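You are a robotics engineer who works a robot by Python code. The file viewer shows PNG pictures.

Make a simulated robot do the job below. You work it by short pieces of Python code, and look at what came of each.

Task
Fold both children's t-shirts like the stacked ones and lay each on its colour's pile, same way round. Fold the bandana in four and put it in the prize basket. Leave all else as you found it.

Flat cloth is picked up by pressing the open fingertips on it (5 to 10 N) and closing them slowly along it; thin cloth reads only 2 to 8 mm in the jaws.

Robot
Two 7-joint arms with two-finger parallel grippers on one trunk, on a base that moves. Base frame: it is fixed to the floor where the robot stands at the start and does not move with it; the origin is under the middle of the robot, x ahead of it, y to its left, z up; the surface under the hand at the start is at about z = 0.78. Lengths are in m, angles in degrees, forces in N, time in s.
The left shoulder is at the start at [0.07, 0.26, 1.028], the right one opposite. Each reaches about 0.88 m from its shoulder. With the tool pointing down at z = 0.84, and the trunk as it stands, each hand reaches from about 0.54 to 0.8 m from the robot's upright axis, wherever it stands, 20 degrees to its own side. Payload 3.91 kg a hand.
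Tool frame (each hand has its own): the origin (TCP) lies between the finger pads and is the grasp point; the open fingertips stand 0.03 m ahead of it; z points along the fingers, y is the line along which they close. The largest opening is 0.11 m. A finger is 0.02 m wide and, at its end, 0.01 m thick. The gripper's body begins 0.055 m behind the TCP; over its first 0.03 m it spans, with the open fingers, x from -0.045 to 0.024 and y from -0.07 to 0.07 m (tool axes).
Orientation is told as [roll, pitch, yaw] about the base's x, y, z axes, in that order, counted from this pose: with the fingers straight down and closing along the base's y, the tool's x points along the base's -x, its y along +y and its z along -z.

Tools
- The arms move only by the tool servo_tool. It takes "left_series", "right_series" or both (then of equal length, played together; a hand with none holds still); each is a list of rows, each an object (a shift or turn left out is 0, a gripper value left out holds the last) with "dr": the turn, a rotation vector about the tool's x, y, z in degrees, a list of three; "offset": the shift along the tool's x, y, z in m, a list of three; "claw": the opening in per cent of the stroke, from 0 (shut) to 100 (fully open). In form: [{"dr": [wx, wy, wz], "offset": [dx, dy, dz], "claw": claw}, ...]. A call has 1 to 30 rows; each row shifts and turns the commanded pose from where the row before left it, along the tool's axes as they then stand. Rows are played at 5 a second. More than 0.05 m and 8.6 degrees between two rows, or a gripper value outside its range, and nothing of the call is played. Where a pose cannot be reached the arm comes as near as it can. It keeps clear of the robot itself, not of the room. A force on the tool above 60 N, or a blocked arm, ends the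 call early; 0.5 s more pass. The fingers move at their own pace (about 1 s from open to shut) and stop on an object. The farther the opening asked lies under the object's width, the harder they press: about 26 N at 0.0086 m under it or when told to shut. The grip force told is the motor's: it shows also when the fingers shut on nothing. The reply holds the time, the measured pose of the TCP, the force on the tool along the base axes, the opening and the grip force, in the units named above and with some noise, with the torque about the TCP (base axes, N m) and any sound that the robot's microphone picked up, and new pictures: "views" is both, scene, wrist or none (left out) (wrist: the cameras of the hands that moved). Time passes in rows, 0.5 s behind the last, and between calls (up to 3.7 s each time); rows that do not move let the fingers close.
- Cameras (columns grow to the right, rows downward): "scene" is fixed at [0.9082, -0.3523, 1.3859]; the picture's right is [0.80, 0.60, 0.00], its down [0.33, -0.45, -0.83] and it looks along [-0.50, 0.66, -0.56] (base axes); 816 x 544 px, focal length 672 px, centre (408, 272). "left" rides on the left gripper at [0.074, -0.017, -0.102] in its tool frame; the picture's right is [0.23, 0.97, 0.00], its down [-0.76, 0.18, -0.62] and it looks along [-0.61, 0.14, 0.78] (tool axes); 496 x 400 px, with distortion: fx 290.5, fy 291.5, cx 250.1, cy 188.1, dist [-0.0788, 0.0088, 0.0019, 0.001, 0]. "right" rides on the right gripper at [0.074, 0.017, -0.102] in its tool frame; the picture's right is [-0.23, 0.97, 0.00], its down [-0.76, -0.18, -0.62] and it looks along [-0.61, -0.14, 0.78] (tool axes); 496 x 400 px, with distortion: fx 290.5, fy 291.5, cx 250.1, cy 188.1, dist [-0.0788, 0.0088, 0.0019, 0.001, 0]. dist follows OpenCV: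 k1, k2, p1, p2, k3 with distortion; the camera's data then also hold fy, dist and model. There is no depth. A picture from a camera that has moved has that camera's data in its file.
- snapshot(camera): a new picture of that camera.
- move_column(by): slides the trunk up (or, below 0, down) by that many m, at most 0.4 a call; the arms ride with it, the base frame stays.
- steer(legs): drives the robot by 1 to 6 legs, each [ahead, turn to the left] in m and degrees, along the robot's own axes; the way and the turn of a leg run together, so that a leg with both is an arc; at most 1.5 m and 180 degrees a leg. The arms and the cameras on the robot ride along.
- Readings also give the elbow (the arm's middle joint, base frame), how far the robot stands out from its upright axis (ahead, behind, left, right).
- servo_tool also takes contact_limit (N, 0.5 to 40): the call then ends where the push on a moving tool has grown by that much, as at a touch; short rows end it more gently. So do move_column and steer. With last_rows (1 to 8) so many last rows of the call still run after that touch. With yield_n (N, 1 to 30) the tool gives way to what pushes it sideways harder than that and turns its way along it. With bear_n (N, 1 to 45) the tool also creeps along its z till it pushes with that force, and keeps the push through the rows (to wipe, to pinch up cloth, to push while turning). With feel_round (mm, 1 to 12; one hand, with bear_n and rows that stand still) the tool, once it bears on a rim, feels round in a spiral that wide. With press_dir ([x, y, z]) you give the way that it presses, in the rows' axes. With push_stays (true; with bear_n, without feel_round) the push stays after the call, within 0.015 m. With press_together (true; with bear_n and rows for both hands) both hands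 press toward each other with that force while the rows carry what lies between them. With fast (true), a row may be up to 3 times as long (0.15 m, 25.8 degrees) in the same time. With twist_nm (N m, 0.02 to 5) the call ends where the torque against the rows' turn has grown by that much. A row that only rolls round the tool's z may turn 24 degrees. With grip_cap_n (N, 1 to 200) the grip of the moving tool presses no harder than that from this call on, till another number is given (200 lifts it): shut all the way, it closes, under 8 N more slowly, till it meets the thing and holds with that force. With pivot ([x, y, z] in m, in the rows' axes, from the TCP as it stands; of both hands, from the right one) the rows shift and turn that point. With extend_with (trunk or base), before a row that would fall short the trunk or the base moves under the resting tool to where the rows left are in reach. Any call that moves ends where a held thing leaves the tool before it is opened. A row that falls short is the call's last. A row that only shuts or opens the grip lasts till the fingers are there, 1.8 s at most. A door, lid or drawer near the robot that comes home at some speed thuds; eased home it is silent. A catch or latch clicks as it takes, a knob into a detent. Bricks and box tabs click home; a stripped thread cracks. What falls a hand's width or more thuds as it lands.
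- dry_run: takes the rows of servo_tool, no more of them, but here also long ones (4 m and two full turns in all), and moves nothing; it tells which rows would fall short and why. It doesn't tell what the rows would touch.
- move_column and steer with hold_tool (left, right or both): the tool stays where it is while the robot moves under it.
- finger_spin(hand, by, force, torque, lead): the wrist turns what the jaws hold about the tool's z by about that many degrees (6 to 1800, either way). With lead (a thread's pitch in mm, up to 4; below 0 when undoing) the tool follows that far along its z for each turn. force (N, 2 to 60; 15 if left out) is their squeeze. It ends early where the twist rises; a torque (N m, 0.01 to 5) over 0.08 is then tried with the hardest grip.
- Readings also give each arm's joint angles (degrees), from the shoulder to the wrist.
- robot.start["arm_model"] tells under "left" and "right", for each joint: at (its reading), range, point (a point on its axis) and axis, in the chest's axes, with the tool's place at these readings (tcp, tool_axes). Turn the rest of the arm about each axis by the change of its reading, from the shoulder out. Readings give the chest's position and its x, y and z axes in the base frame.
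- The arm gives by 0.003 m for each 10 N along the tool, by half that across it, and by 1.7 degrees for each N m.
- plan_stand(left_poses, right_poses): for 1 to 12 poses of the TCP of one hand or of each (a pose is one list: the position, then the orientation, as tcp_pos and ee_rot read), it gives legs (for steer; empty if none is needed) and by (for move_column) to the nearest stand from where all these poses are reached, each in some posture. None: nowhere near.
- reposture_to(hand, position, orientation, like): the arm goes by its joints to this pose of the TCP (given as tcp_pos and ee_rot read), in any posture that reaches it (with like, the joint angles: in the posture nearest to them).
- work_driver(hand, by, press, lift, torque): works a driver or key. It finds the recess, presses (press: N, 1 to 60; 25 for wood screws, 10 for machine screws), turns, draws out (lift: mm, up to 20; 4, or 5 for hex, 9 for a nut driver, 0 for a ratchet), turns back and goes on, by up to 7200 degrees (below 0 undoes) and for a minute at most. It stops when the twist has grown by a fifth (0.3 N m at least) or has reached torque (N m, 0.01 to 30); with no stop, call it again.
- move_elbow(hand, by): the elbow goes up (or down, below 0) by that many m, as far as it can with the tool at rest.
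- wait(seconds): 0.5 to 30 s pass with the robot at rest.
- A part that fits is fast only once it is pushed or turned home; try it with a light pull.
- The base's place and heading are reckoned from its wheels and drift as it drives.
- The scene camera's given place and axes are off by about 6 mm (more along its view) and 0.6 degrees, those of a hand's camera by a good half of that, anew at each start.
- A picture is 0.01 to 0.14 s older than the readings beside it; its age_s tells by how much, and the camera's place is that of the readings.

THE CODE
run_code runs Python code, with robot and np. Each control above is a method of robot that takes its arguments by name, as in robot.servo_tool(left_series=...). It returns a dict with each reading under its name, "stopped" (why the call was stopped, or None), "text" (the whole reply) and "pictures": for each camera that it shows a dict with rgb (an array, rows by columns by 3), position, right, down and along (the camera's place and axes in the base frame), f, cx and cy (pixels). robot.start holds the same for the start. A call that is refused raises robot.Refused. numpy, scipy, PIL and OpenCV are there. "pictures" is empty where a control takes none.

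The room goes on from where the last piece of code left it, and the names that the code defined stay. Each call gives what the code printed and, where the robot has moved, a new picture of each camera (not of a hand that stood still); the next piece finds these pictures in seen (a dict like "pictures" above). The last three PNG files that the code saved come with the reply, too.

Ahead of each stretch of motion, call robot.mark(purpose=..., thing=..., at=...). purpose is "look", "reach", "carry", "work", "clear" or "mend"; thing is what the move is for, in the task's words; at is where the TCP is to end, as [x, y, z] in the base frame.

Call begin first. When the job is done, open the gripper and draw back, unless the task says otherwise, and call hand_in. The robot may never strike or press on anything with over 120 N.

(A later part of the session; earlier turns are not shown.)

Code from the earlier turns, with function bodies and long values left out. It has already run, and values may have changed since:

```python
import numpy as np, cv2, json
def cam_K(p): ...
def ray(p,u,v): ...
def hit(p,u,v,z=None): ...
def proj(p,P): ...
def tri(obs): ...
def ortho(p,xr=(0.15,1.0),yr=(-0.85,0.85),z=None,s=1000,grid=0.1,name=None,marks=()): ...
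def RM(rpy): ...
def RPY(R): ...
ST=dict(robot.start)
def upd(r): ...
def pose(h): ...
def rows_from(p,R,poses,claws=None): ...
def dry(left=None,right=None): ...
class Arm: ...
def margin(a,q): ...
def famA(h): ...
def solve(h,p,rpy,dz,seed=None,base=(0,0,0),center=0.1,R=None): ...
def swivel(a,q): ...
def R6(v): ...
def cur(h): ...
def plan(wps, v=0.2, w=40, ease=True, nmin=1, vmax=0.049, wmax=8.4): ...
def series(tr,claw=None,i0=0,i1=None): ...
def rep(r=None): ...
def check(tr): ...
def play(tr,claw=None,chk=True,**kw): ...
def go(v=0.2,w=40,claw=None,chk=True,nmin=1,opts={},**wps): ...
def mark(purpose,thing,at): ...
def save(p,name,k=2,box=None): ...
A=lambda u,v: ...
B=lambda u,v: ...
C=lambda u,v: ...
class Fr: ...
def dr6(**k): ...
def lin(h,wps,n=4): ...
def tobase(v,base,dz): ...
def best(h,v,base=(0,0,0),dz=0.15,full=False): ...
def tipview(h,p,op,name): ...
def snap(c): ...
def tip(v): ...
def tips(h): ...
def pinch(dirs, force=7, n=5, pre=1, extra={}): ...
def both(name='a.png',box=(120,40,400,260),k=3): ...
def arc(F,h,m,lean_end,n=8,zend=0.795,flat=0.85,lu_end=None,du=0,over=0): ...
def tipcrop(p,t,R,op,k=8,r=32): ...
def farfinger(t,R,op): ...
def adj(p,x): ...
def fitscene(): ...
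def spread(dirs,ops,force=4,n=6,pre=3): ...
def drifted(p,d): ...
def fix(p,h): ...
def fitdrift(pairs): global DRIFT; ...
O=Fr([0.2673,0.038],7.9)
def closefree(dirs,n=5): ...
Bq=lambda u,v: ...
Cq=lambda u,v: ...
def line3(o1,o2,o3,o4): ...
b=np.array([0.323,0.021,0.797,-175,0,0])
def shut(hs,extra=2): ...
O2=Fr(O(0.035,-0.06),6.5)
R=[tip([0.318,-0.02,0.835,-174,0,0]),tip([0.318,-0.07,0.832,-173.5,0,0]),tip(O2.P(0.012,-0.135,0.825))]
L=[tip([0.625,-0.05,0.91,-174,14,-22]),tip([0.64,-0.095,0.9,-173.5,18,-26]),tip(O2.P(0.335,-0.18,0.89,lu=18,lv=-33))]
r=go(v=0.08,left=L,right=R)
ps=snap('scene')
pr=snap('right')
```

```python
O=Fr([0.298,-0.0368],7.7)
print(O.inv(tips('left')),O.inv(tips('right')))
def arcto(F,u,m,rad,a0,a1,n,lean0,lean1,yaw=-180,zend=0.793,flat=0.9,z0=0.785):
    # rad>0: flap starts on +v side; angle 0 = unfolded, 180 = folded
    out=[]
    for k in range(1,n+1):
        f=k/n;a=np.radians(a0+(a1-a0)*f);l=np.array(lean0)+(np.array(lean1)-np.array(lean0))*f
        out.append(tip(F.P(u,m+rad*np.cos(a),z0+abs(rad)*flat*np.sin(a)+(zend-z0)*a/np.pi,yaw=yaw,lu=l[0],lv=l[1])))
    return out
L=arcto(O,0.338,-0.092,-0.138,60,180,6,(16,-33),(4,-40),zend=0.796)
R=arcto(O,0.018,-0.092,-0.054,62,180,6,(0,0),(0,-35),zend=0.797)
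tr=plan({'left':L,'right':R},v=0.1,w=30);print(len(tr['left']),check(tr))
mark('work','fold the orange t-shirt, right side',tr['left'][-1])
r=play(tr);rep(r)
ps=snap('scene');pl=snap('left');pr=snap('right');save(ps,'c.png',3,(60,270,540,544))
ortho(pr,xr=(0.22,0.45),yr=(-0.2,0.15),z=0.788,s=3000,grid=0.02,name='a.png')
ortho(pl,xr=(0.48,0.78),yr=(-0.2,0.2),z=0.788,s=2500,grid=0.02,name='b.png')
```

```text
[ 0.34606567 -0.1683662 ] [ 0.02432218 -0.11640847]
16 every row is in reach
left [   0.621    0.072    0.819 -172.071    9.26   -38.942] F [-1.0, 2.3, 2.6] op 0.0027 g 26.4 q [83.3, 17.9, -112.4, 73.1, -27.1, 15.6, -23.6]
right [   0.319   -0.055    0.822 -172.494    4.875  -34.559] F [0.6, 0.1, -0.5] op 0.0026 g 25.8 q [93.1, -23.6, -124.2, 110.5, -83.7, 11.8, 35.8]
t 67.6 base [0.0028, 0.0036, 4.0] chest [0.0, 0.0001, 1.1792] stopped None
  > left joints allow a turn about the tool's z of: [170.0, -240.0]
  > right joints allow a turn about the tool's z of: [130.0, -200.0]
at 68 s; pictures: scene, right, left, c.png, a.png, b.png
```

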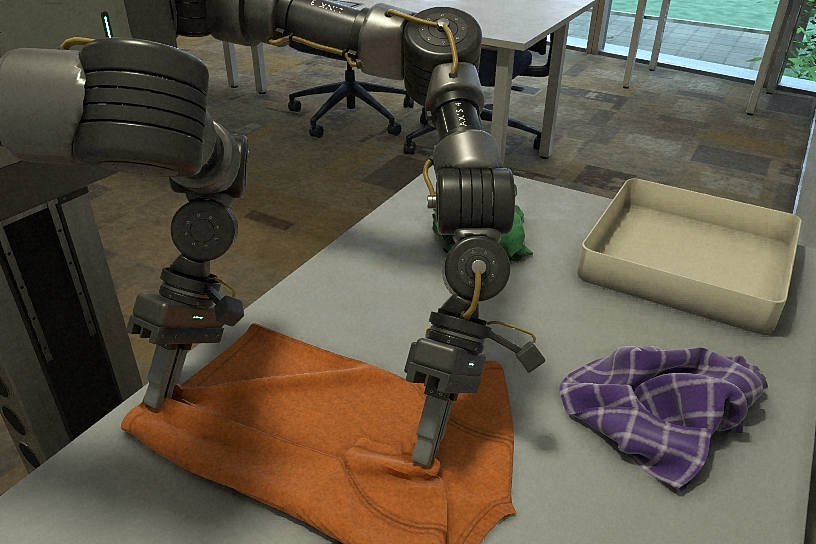

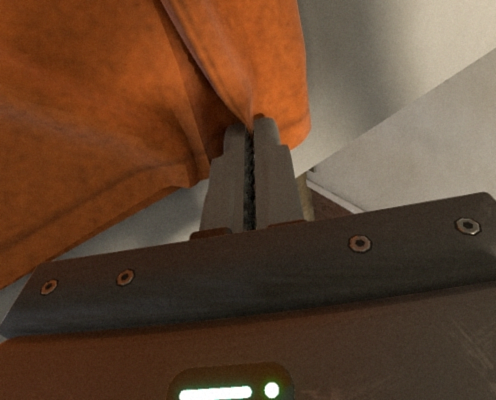

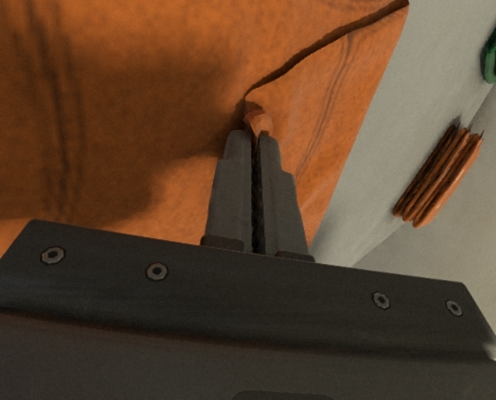

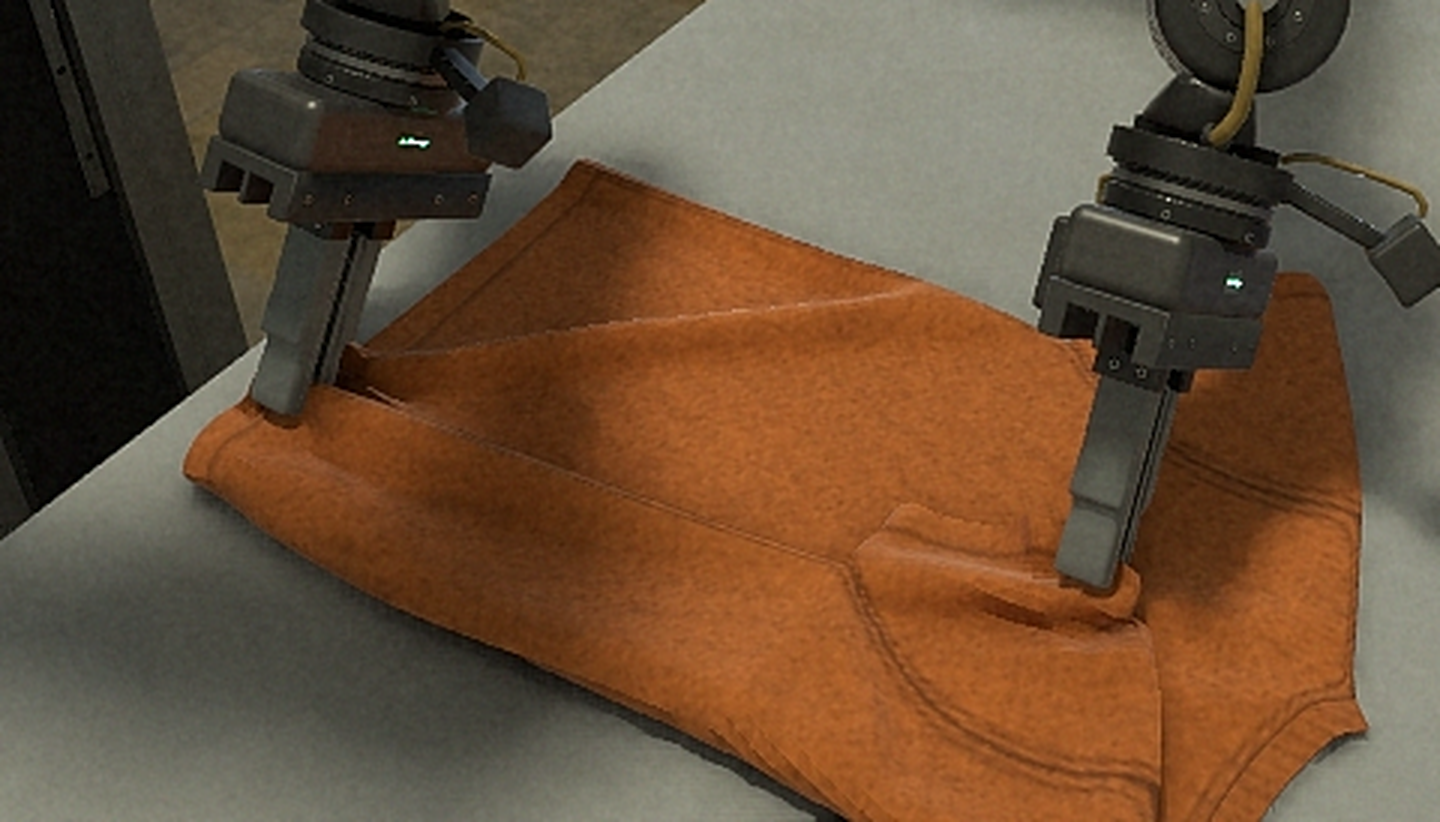

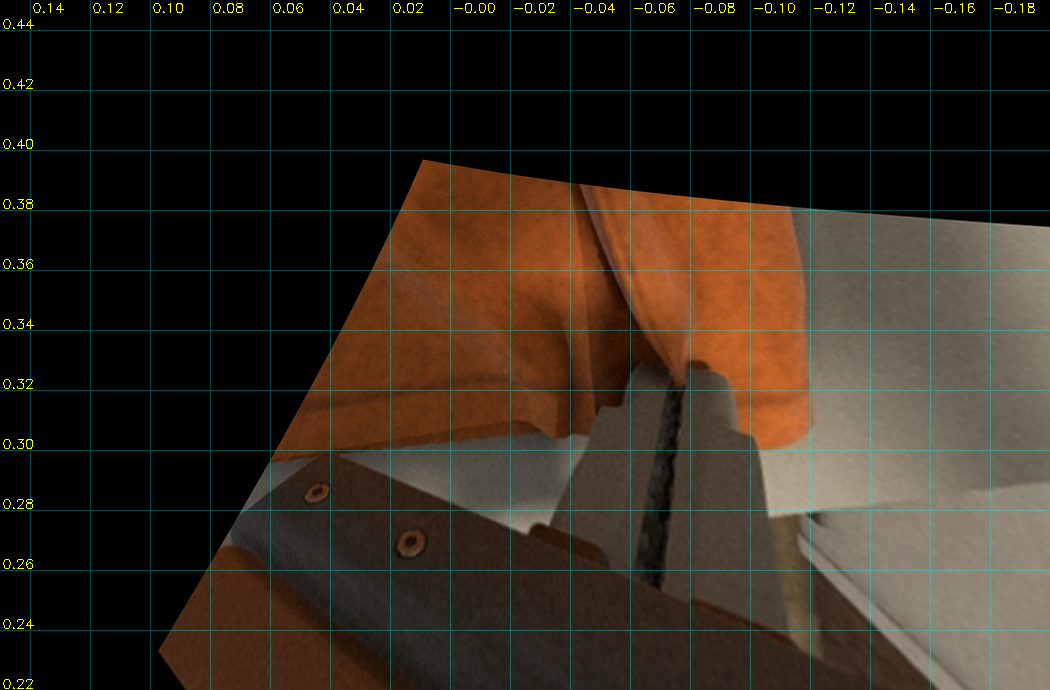

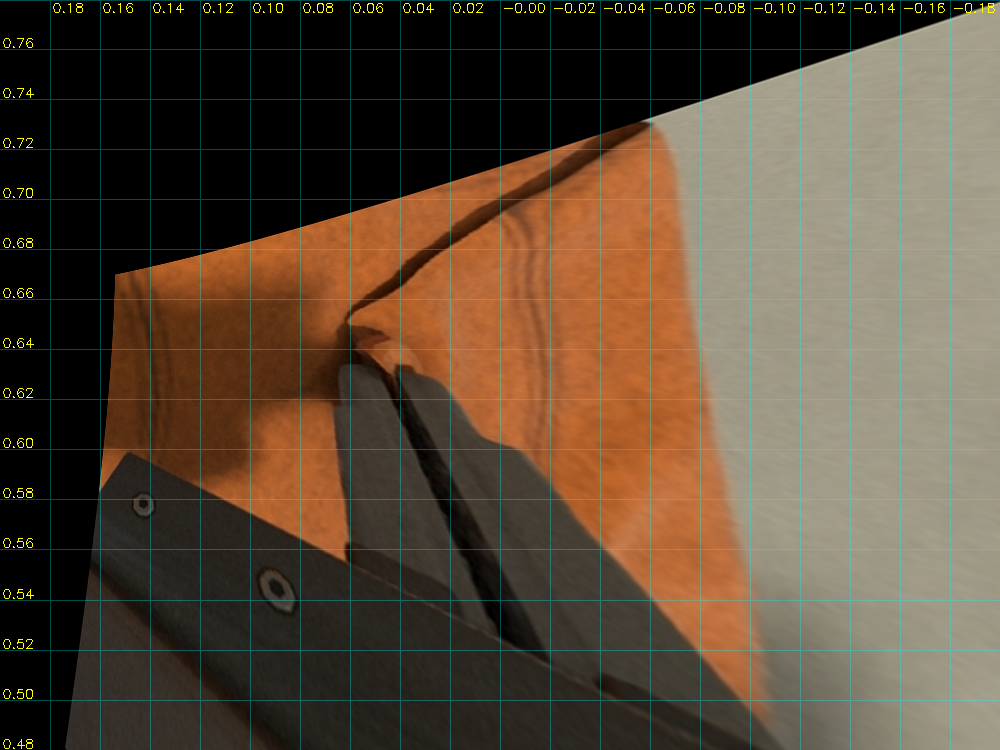

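```python
a=cur('left');b=cur('right');za=R6(a)[:,2];zb=R6(b)[:,2]
sh=lambda v,d:np.r_[v[:3]+d,v[3:]]
a1=sh(a,np.r_[O.v*0.016,0.003]);b1=sh(b,np.r_[-O.v*0.0,0.004])
vL=tip(O.P(0.331,0.2245,0.84));vR=tip(O.P(0.019,0.128,0.84))
tr=plan({'left':[a1,sh(a1,-za*0.004),sh(a1,-za*0.045),vL],'right':[b1,sh(b1,-zb*0.004),np.r_[b1[:3]+[0,0.005,0.04],b1[3],2,-20],vR]},v=0.1,w=30)
n=len(tr['left']);print(n,check(tr))
mark('clear','orange t-shirt, right side',sh(a1,-za*0.045))
r=go(v=0.05,left=[a1],right=[b1])
r=upd(robot.servo_tool(left_series=[{'claw':14,'offset':[0,0,-0.002]},{'offset':[0,0,-0.002]}],right_series=[{'claw':14,'offset':[0,0,-0.002]},{'offset':[0,0,-0.002]}]))
mark('reach','orange t-shirt, left sleeve and hem corner',vL)
tr=plan({'left':[sh(a1,-za*0.045),vL],'right':[np.r_[b1[:3]+[0,0.005,0.04],b1[3],2,-20],vR]},v=0.13,w=35);n=len(tr['left'])
r=play(tr,claw={'left':[None]*4+[34]+[None]*(n-5),'right':[None]*4+[28]+[None]*(n-5)});rep(r)
ps=snap('scene');pl=snap('left');pr=snap('right');save(ps,'c.png',3,(60,270,540,544))
ortho(pr,xr=(0.22,0.40),yr=(-0.1,0.2),z=0.783,s=3000,grid=0.02,name='a.png')
ortho(pl,xr=(0.48,0.68),yr=(0.05,0.35),z=0.783,s=3000,grid=0.02,name='b.png')
```

```text
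13 every row is in reach
left [   0.597    0.23     0.87  -172.7      0.099    0.013] F [0.2, 0.1, -0.1] op 0.0377 g 0.1 q [102.4, 13.9, -127.8, 76.7, -58.3, 19.3, -22.2]
right [   0.299    0.094    0.87  -172.4      0.126   -0.185] F [0.6, 0.4, -0.3] op 0.0304 g 0.0 q [102.9, -19.8, -110.6, 112.8, -62.7, 1.9, 37.0]
t 73.1 base [0.0028, 0.0036, 4.0] chest [0.0002, 0.0002, 1.177] stopped None
  > left joints allow a turn about the tool's z of: [160.0, -200.0]
  > right joints allow a turn about the tool's z of: [130.0, -120.0]
at 73 s; pictures: scene, right, left, c.png, a.png, b.png
```

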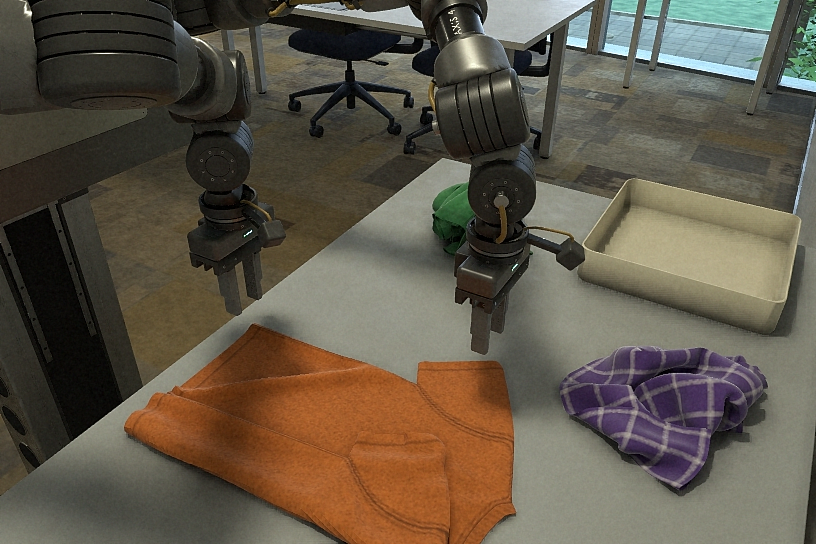

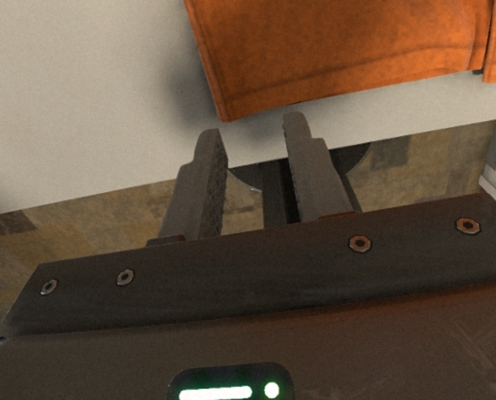

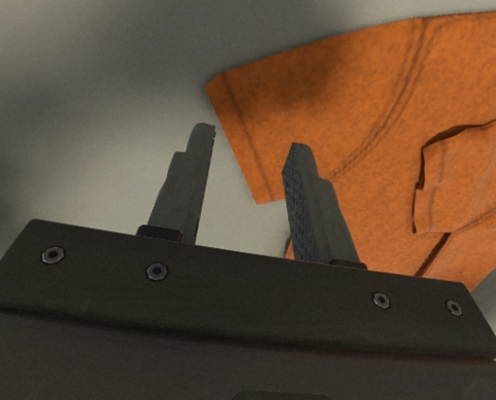

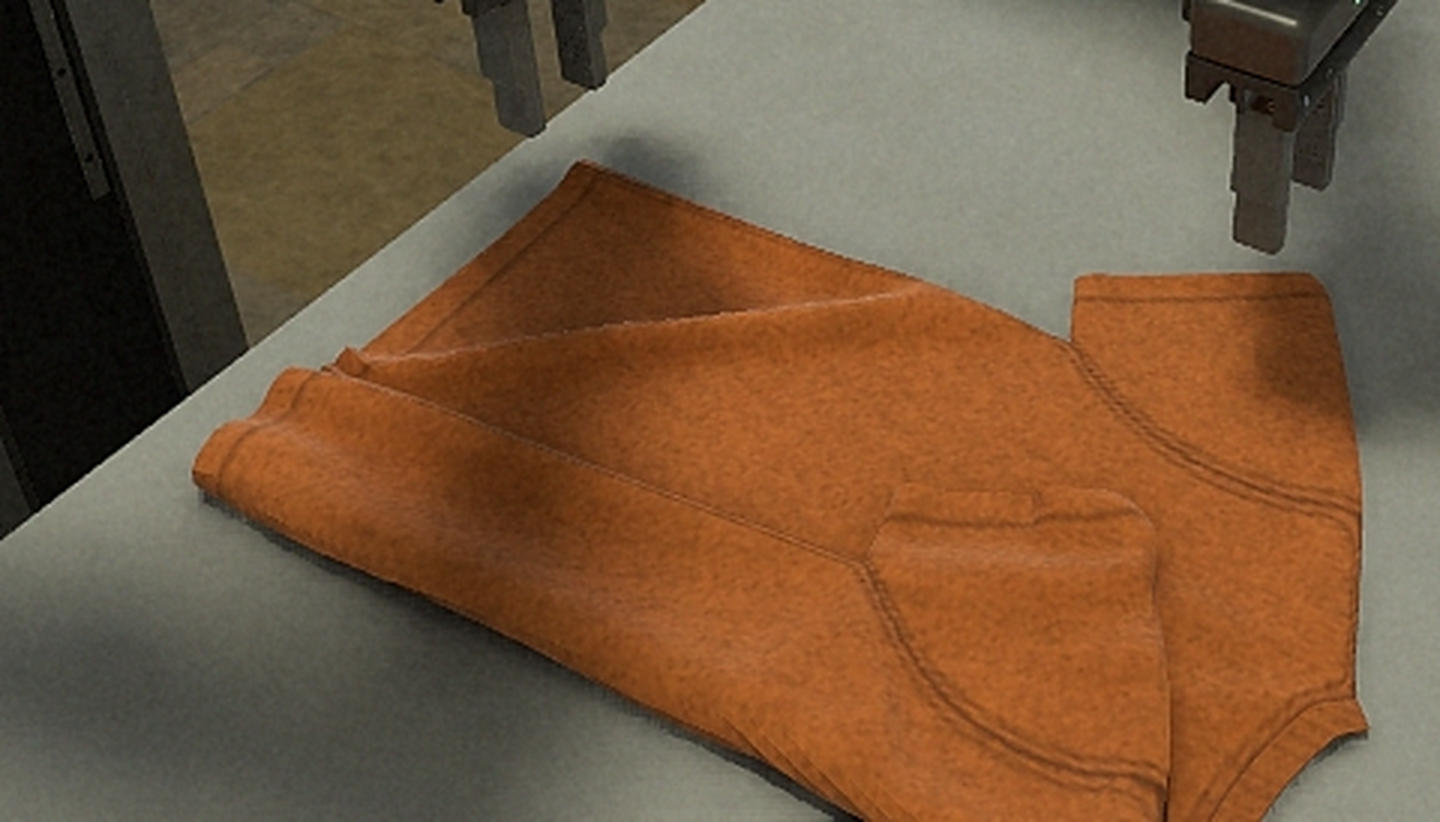

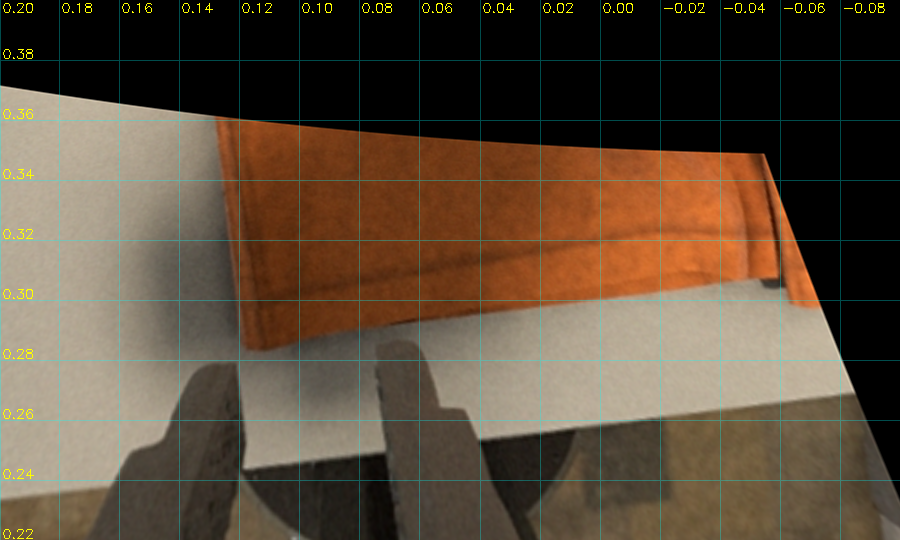

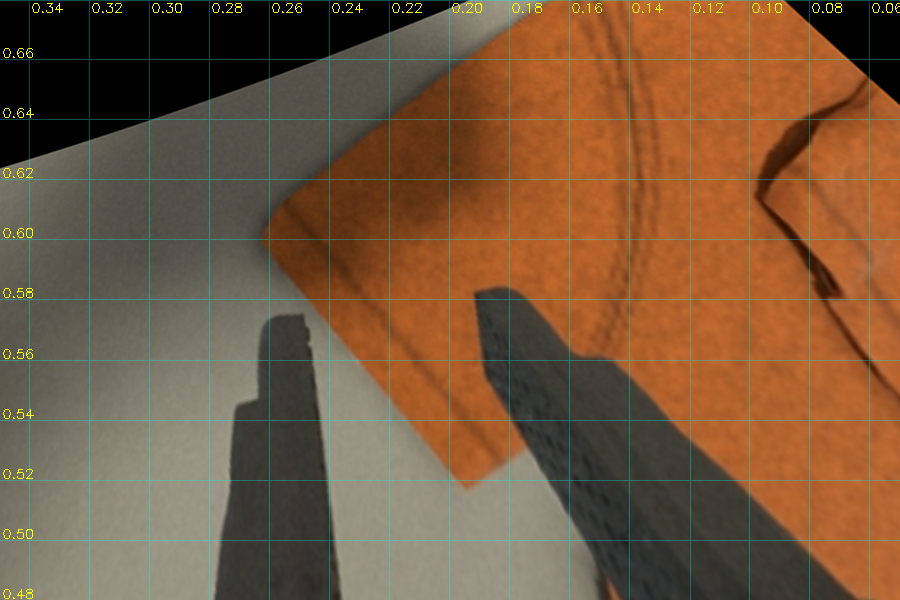

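```python
def pinch(dirs,force=6,n=4,pre=3,extra={},fin=0.005):
    kw={}
    for h,d in dirs.items():
        t,R=pose(h);op=ST[h+'_opening'];c0=op/0.0011;sh=np.zeros(3)
        if d is not None:
            y=R[:,1].copy();y[2]=0;y/=np.linalg.norm(y);sh=R.T@(y*np.sign(y[:2]@d))*(op-fin)/2*np.linalg.norm(d)
        cs=list(np.linspace(c0,12,n)[1:])+[0];ce=np.r_[c0,np.maximum(cs,fin/0.0011)];f=-np.diff(ce)/(ce[0]-ce[-1])
        f=np.r_[f,0]*0.6+np.r_[0,f]*0.4
        rows=[{}]*pre
        for i in range(len(f)):
            row={'offset':[float(x) for x in sh*f[i]]}
            if i>0: row['claw']=float(cs[i-1])
            rows=rows+[row]
        kw[h+'_series']=rows+[{}]*2
    return upd(robot.servo_tool(bear_n=force,**kw,**extra))
a=np.array([0.599,0.2375,0.788,-172.3,0,-1]);b=np.array([0.301,0.102,0.789,-172.3,0,-1])
r=go(v=0.09,left=[tip(a)],right=[tip(b)],claw={'left':27.3,'right':24.5});rep(r)
r=pinch({'left':-O.v,'right':-O.v},pre=4);rep(r)
both()
```

```text
left [   0.599    0.238    0.818 -172.199    0.05    -1.103] F [0.0, 0.0, -0.3] op 0.0298 g 0.1 q [94.7, 14.9, -124.8, 71.4, -58.1, 15.1, -26.6]
right [   0.301    0.102    0.819 -171.998   -0.186   -0.834] F [0.2, 0.5, -0.1] op 0.0265 g 0.0 q [93.8, -21.3, -114.0, 105.8, -65.1, -2.6, 31.4]
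t 74.3 base [0.0028, 0.0036, 4.0] chest [0.0002, -0.0, 1.1777] stopped None
  > left joints allow a turn about the tool's z of: [160.0, -210.0]
  > right joints allow a turn about the tool's z of: [140.0, -200.0]
left [   0.601    0.226    0.812 -172.099    0.025   -0.905] F [-0.4, 1.6, 6.3] op 0.0039 g 3.2 q [93.7, 13.1, -124.7, 69.6, -58.2, 15.2, -26.2]
right [   0.3      0.093    0.813 -171.901    0.226   -0.877] F [0.2, 1.8, 5.9] op 0.0032 g 2.8 q [93.1, -20.4, -115.0, 107.3, -65.0, -4.4, 31.7]
t 76.7 base [0.0028, 0.0036, 4.0] chest [-0.0008, 0.0, 1.1777] stopped None
  > left joints allow a turn about the tool's z of: [160.0, -210.0]
  > right joints allow a turn about the tool's z of: [140.0, -200.0]
at 77 s; pictures: scene, right, left, a.png
```

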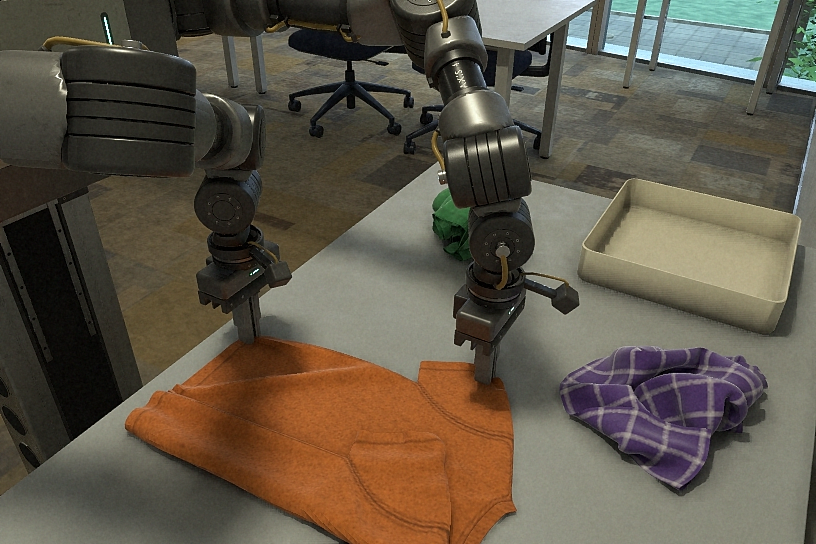

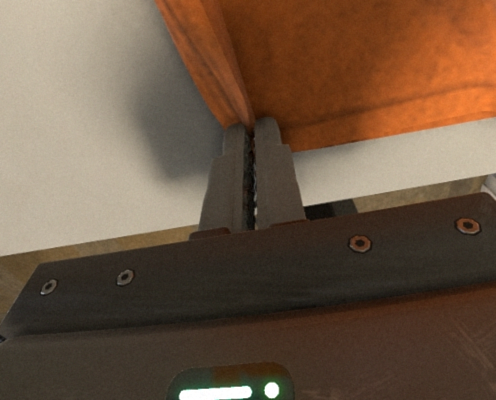

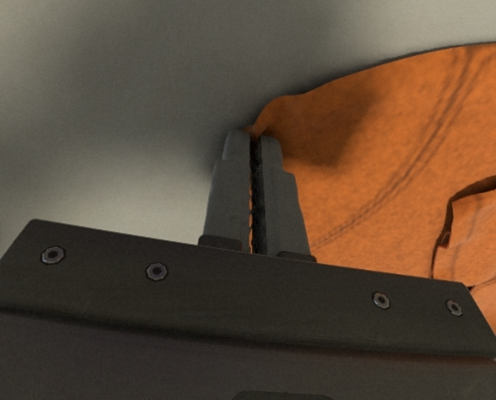

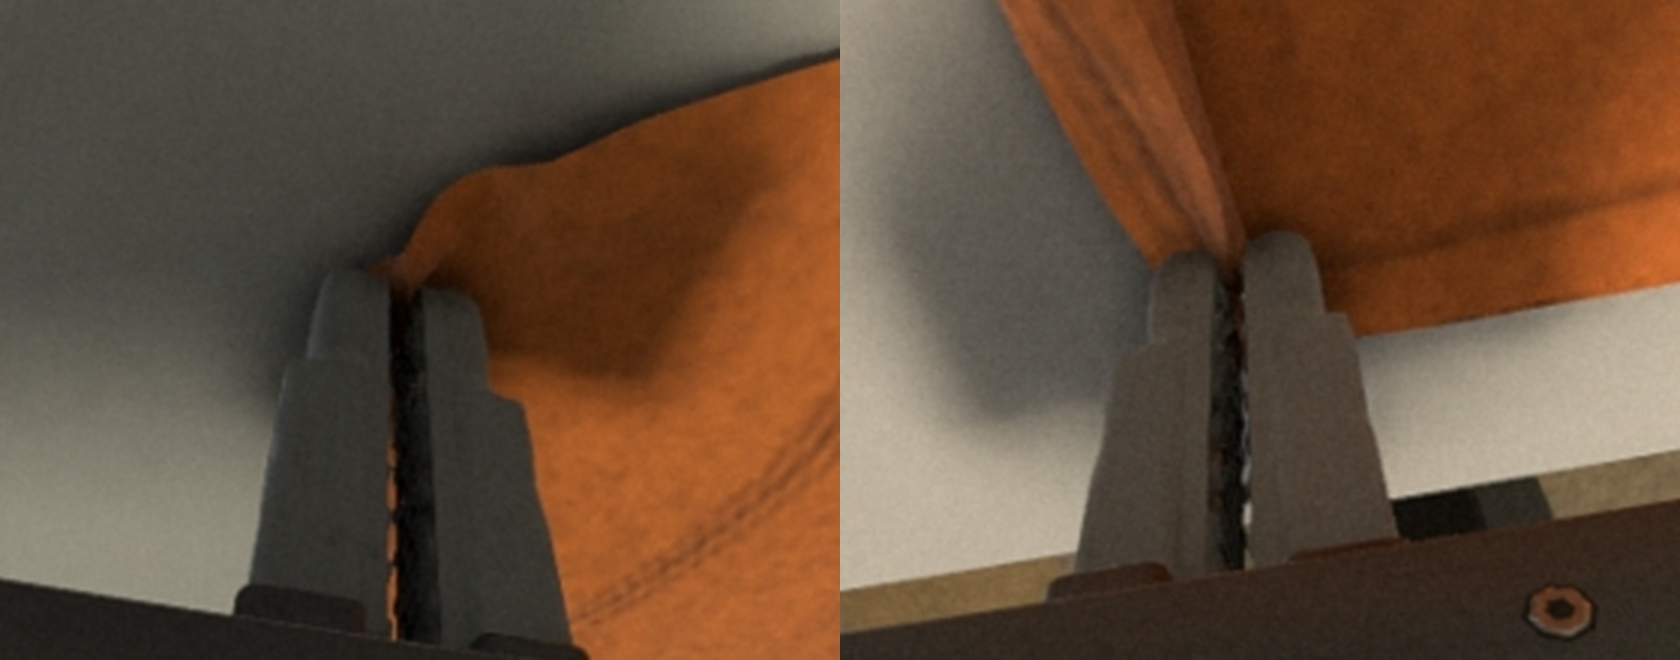

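```python
print(O.inv(tips('left')),O.inv(tips('right')))
for lu,lv in ((15,25),(22,20),(25,12),(25,5),(22,0)):
    L=arcto(O,0.3355,0.09,0.133,0,180,9,(0,0),(lu,lv),zend=0.803,z0=0.783,flat=0.85)
    R=arcto(O,0.019,0.088,0.042,0,180,9,(0,0),(0,38),zend=0.796,z0=0.783,flat=0.85)
    tr=plan({'left':L,'right':R},v=0.12,w=30);t=check(tr);print(lu,lv,len(tr['left']),t[:100])
    if t.startswith('every'):break
mark('work','fold the orange t-shirt, left side',tr['left'][-1])
r=play(tr);rep(r)
ps=snap('scene');pl=snap('left');pr=snap('right');save(ps,'c.png',3,(60,270,540,544))
ortho(pr,xr=(0.22,0.45),yr=(-0.2,0.15),z=0.788,s=3000,grid=0.02,name='a.png')
ortho(pl,xr=(0.48,0.78),yr=(-0.2,0.2),z=0.788,s=2500,grid=0.02,name='b.png')
```

```text
[0.33504578 0.21951386] [0.01989771 0.12762561]
15 25 18 left hand would fall short: row 12, 13, 14, 15, 16, 17 (row 12: joint 2, 5 at its end (1 is at the s
22 20 18 left hand would fall short: row 13, 14, 15, 16, 17 (row 13: joint 2, 5 at its end (1 is at the shoul
25 12 18 left hand would fall short: row 15, 16, 17 (row 15: joint 2, 5 at its end (1 is at the shoulder); sh
25 5 18 every row is in reach
left [   0.623   -0.039    0.828 -172.291   24.176    7.994] F [0.5, -0.8, 1.4] op 0.0037 g 2.6 q [87.5, -23.3, -118.3, 46.6, -67.1, -8.9, -12.2]
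right [   0.315   -0.008    0.818 -172.7     -4.867   37.99 ] F [0.2, 0.0, -0.6] op 0.0024 g 25.7 q [73.7, 28.8, -109.4, 131.0, -35.1, -26.9, -12.8]
t 80.8 base [0.0028, 0.0036, 4.0] chest [0.0003, -0.0001, 1.1787] stopped None
  > left joints allow a turn about the tool's z of: [160.0, -300.0]
  > right joints allow a turn about the tool's z of: [180.0, -160.0]
at 81 s; pictures: scene, right, left, c.png, a.png, b.png
```

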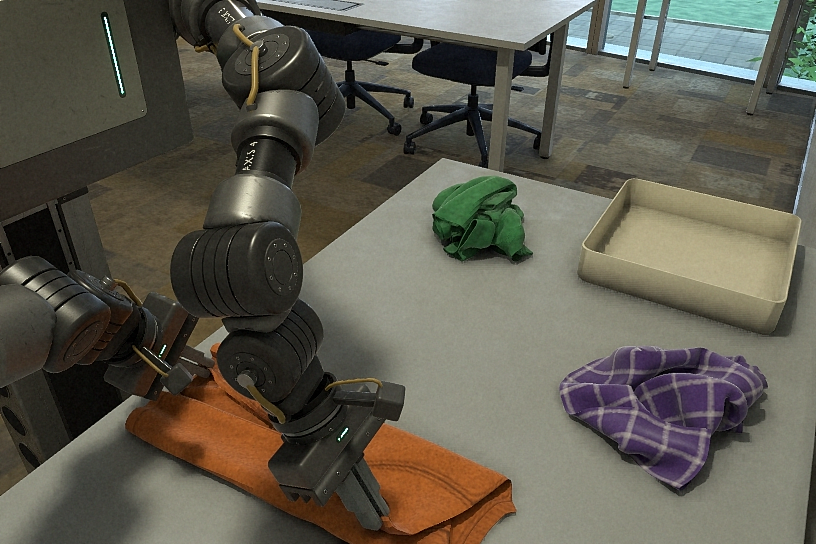

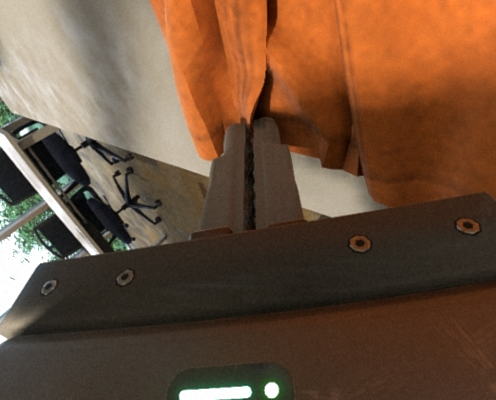

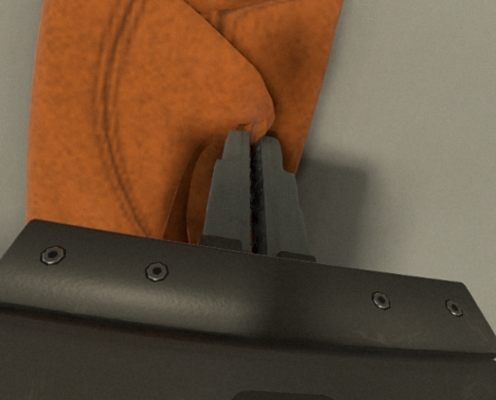

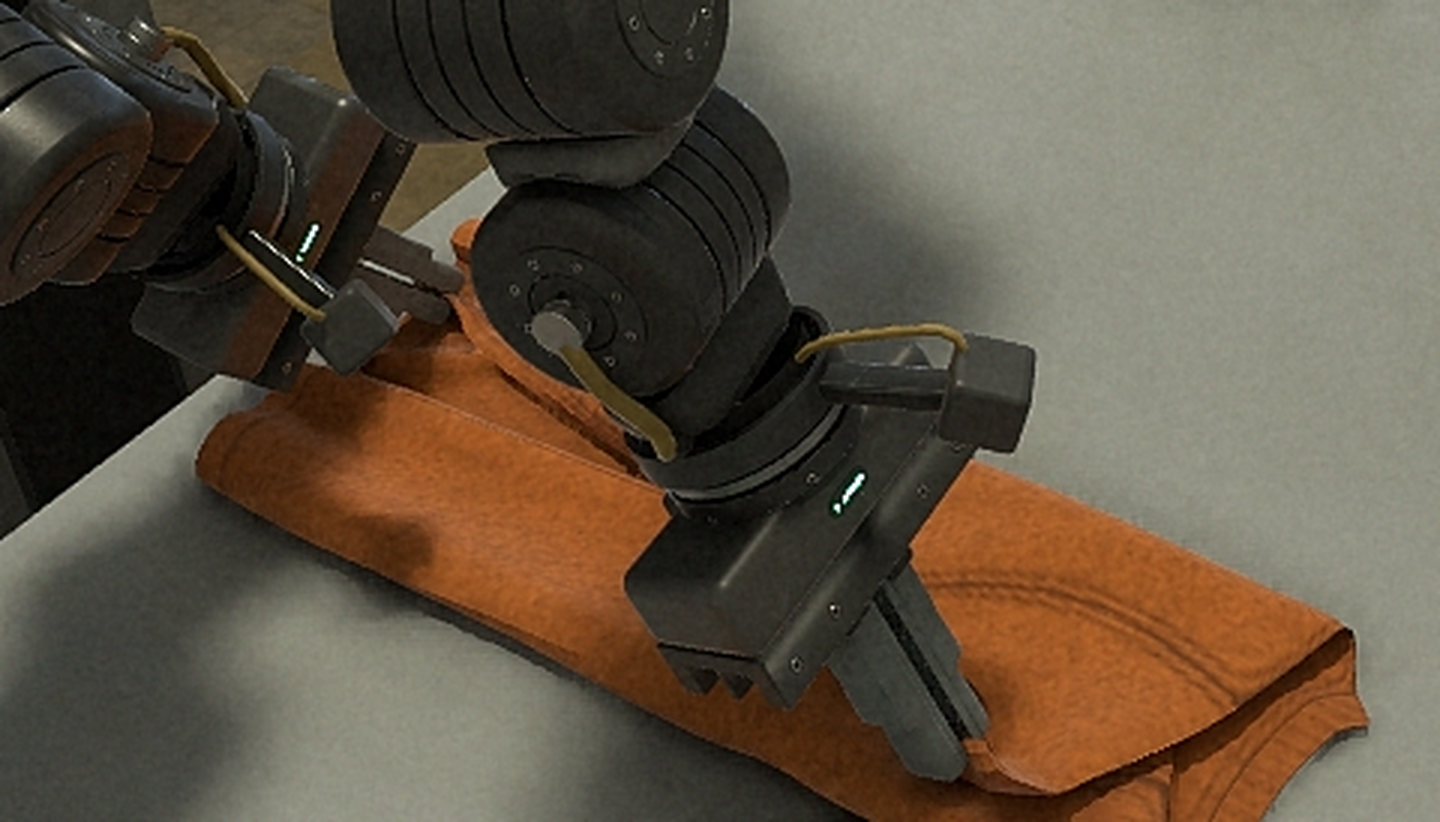

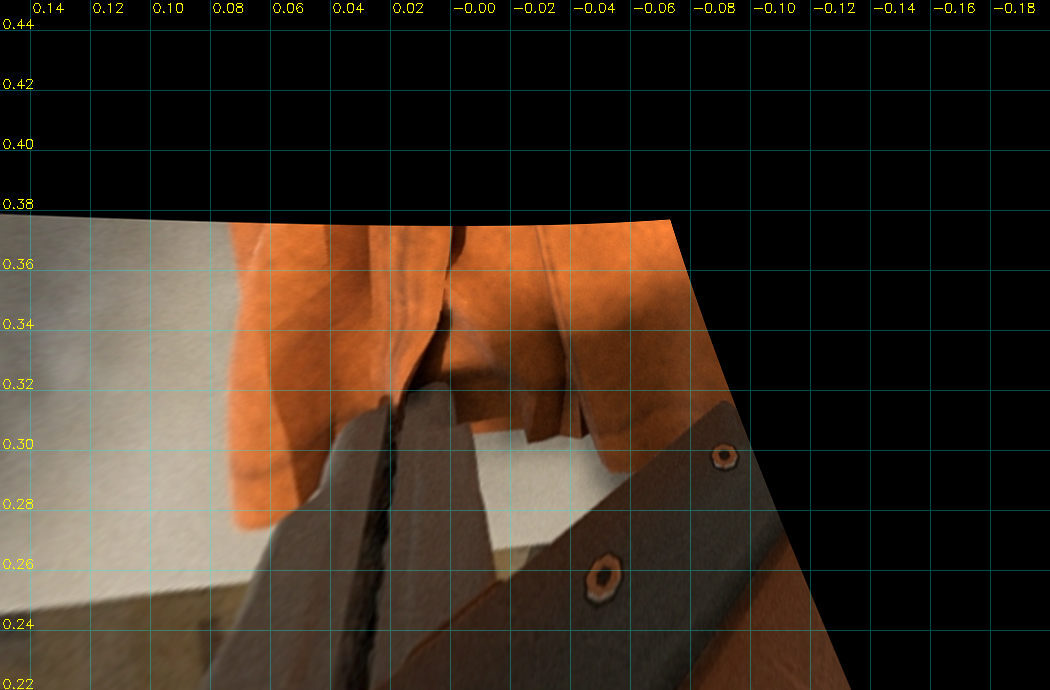

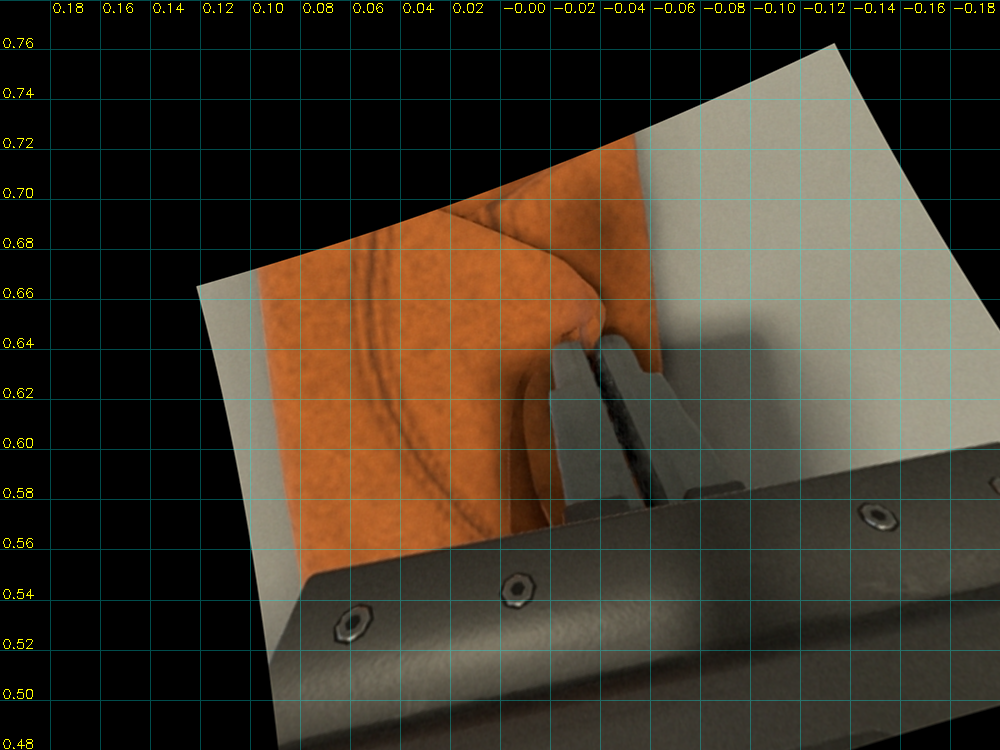

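```python
a=cur('left');b=cur('right');za=R6(a)[:,2];zb=R6(b)[:,2]
a1=sh(a,np.r_[O.v*0.016,0.002])
r=go(v=0.05,left=[sh(a,np.r_[O.v*0.01,0.008]),a1])
def letgo(hs,c=14,back=0.004):
    return upd(robot.servo_tool(**{h+'_series':[{'claw':c,'offset':[0,0,-back/2]},{'offset':[0,0,-back/2]}] for h in hs}))
mark('clear','orange t-shirt, left side',[0.62,0.12,0.97])
r=letgo(['left','right'])
r=go(v=0.15,left=[sh(a1,-za*0.04+[0,0.005,0.005]),[0.66,0.10,0.95,-172.3,22,0]],right=[sh(b,-zb*0.04),[0.42,-0.12,0.95,-172.3,10,10]]);rep(r)
ps=snap('scene');pl=snap('left');pr=snap('right');save(ps,'c.png',3,(60,270,540,544))
ortho(ps,xr=(0.2,0.8),yr=(-0.2,0.2),z=0.79,s=1800,grid=0.05,name='b.png')
```

```text
left [   0.66     0.101    0.95  -171.99    21.979   -0.367] F [0.2, -0.2, 1.0] op 0.0158 g 0.0 q [100.4, 4.7, -106.5, 72.1, -68.3, -5.1, -17.5]
right [   0.421   -0.118    0.951 -171.892    9.871    9.685] F [0.4, -0.1, -0.3] op 0.0153 g 0.0 q [111.9, 26.0, -112.4, 136.5, -62.0, -7.9, 13.1]
t 86.0 base [0.0028, 0.0036, 4.0] chest [0.0003, 0.0002, 1.178] stopped None
  > left joints allow a turn about the tool's z of: [170.0, -200.0]
  > right joints allow a turn about the tool's z of: [160.0, -180.0]
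at 86 s; pictures: scene, right, left, c.png, b.png
```

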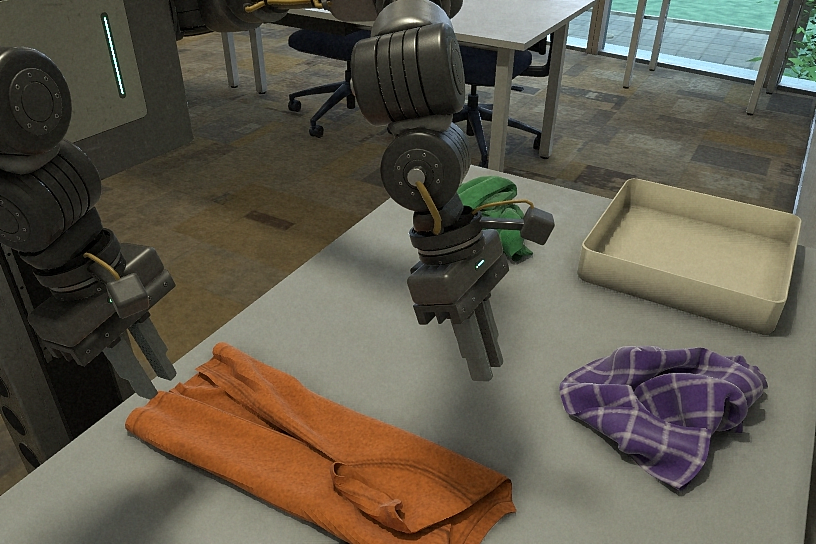

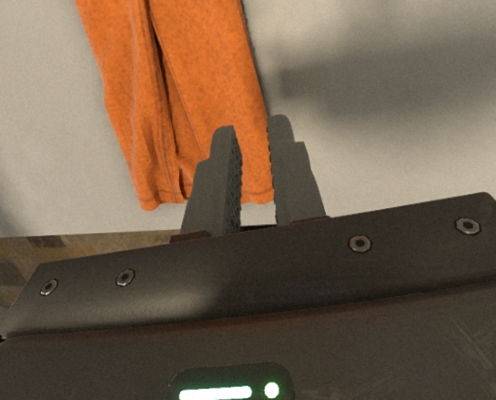

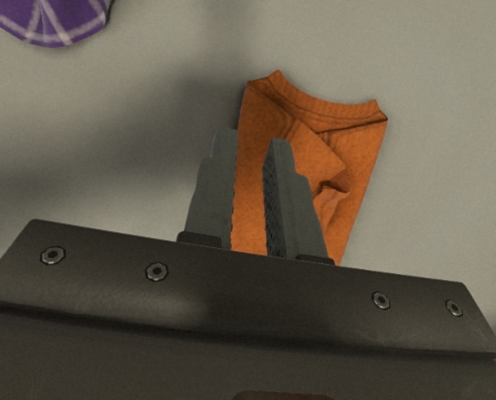

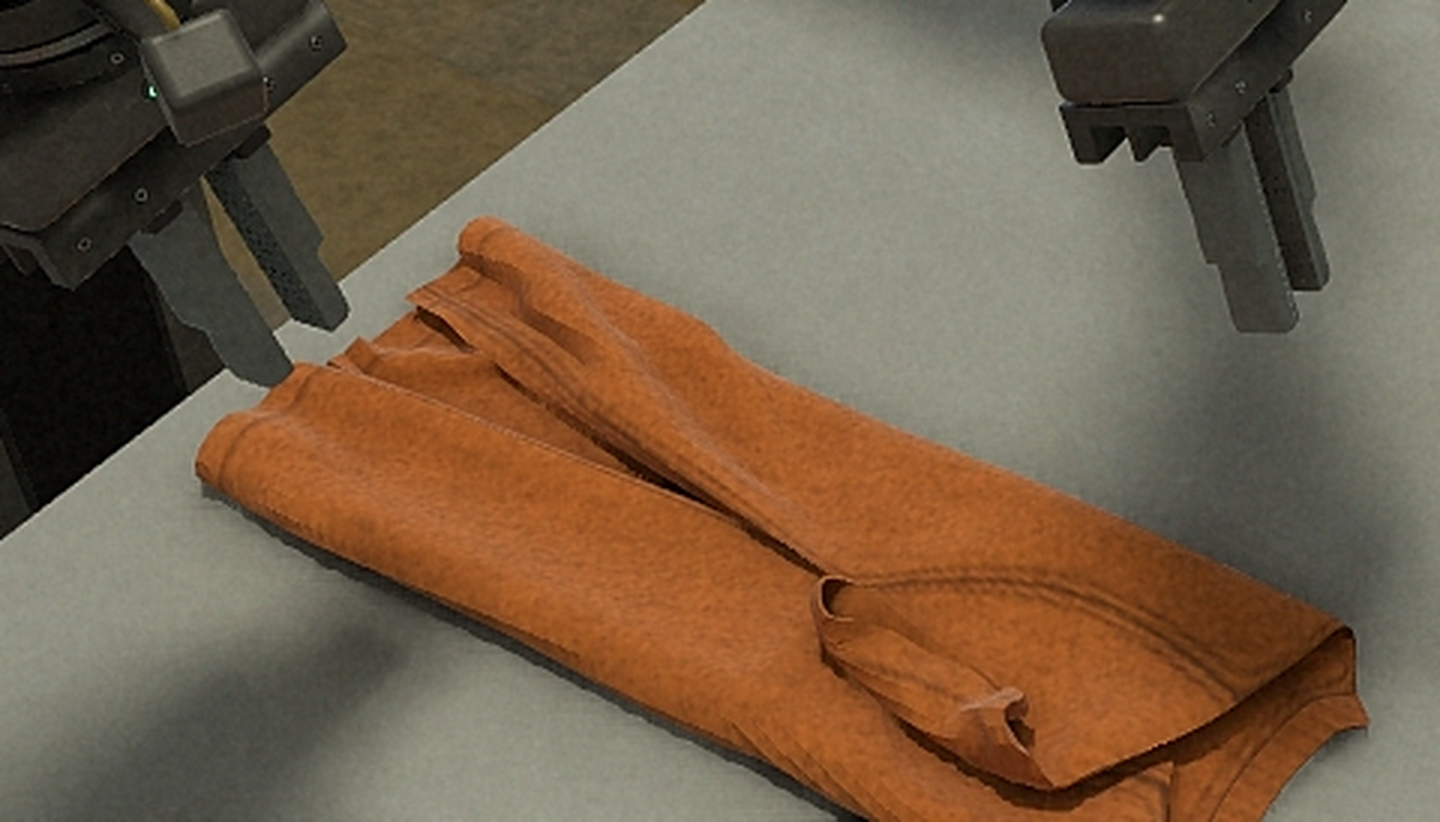

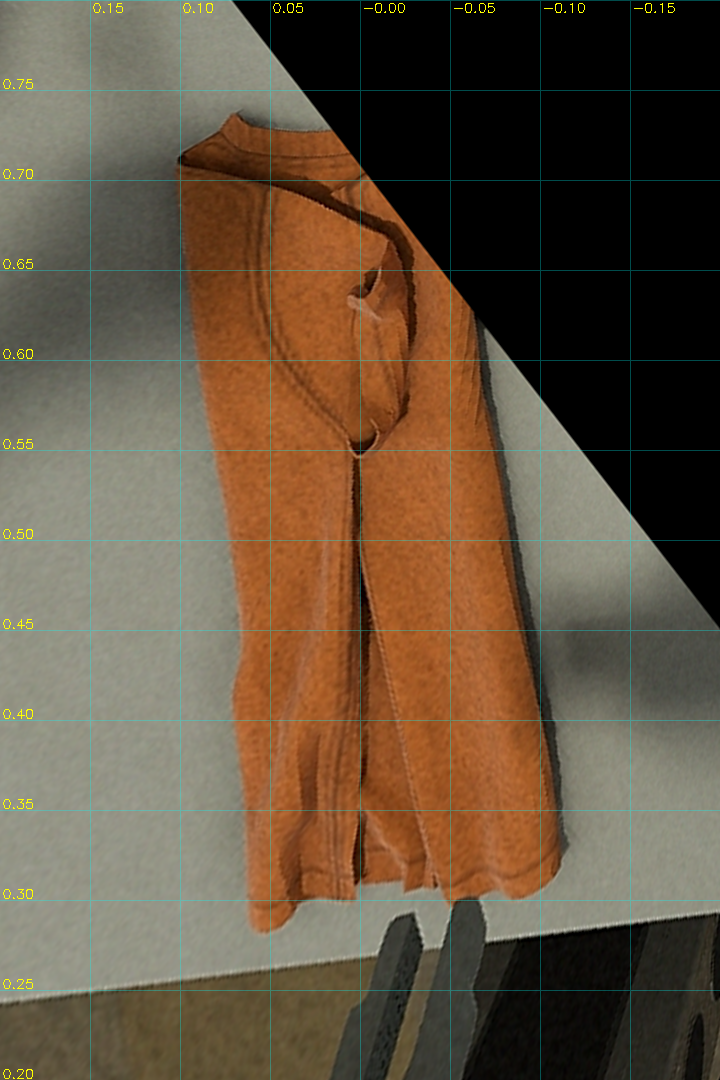

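```python
ortho(pl,xr=(0.56,0.8),yr=(-0.12,0.16),z=0.786,s=3500,grid=0.02,name='a.png')
O=Fr([0.298,-0.0368],8.2)
for bx in (0.04,0.07,0.1):
  for dz in (0.15,0.08):
    b=(bx,0.005,6)
    out=[]
    for h,sg,yw in(('left',1,-90),('right',-1,-270)):
        out.append([best(h,tip(O.P(u,sg*0.066,z,yaw=yw,lu=lu,lv=-sg*10)),b,dz) for u,z,lu in((0.42,0.785,0),(0.43,1.0,25),(0.36,0.95,35),(0.23,0.81,45))])
    print(bx,dz,out)
```

```text
0.04 0.15 [[8, 23, 21, 4], [21, 24, 25, 14]]
0.04 0.08 [[13, 22, 21, 3], [22, 23, 23, 6]]
0.07 0.15 [[17, 23, 21, -6], [25, 24, 24, -5]]
0.07 0.08 [[19, 22, 21, -5], [24, 23, 22, -5]]
0.1 0.15 [[23, 23, 20, -19], [25, 24, 20, 6]]
0.1 0.08 [[24, 22, 21, -17], [24, 22, 20, -26]]
at 86 s; pictures: a.png
```

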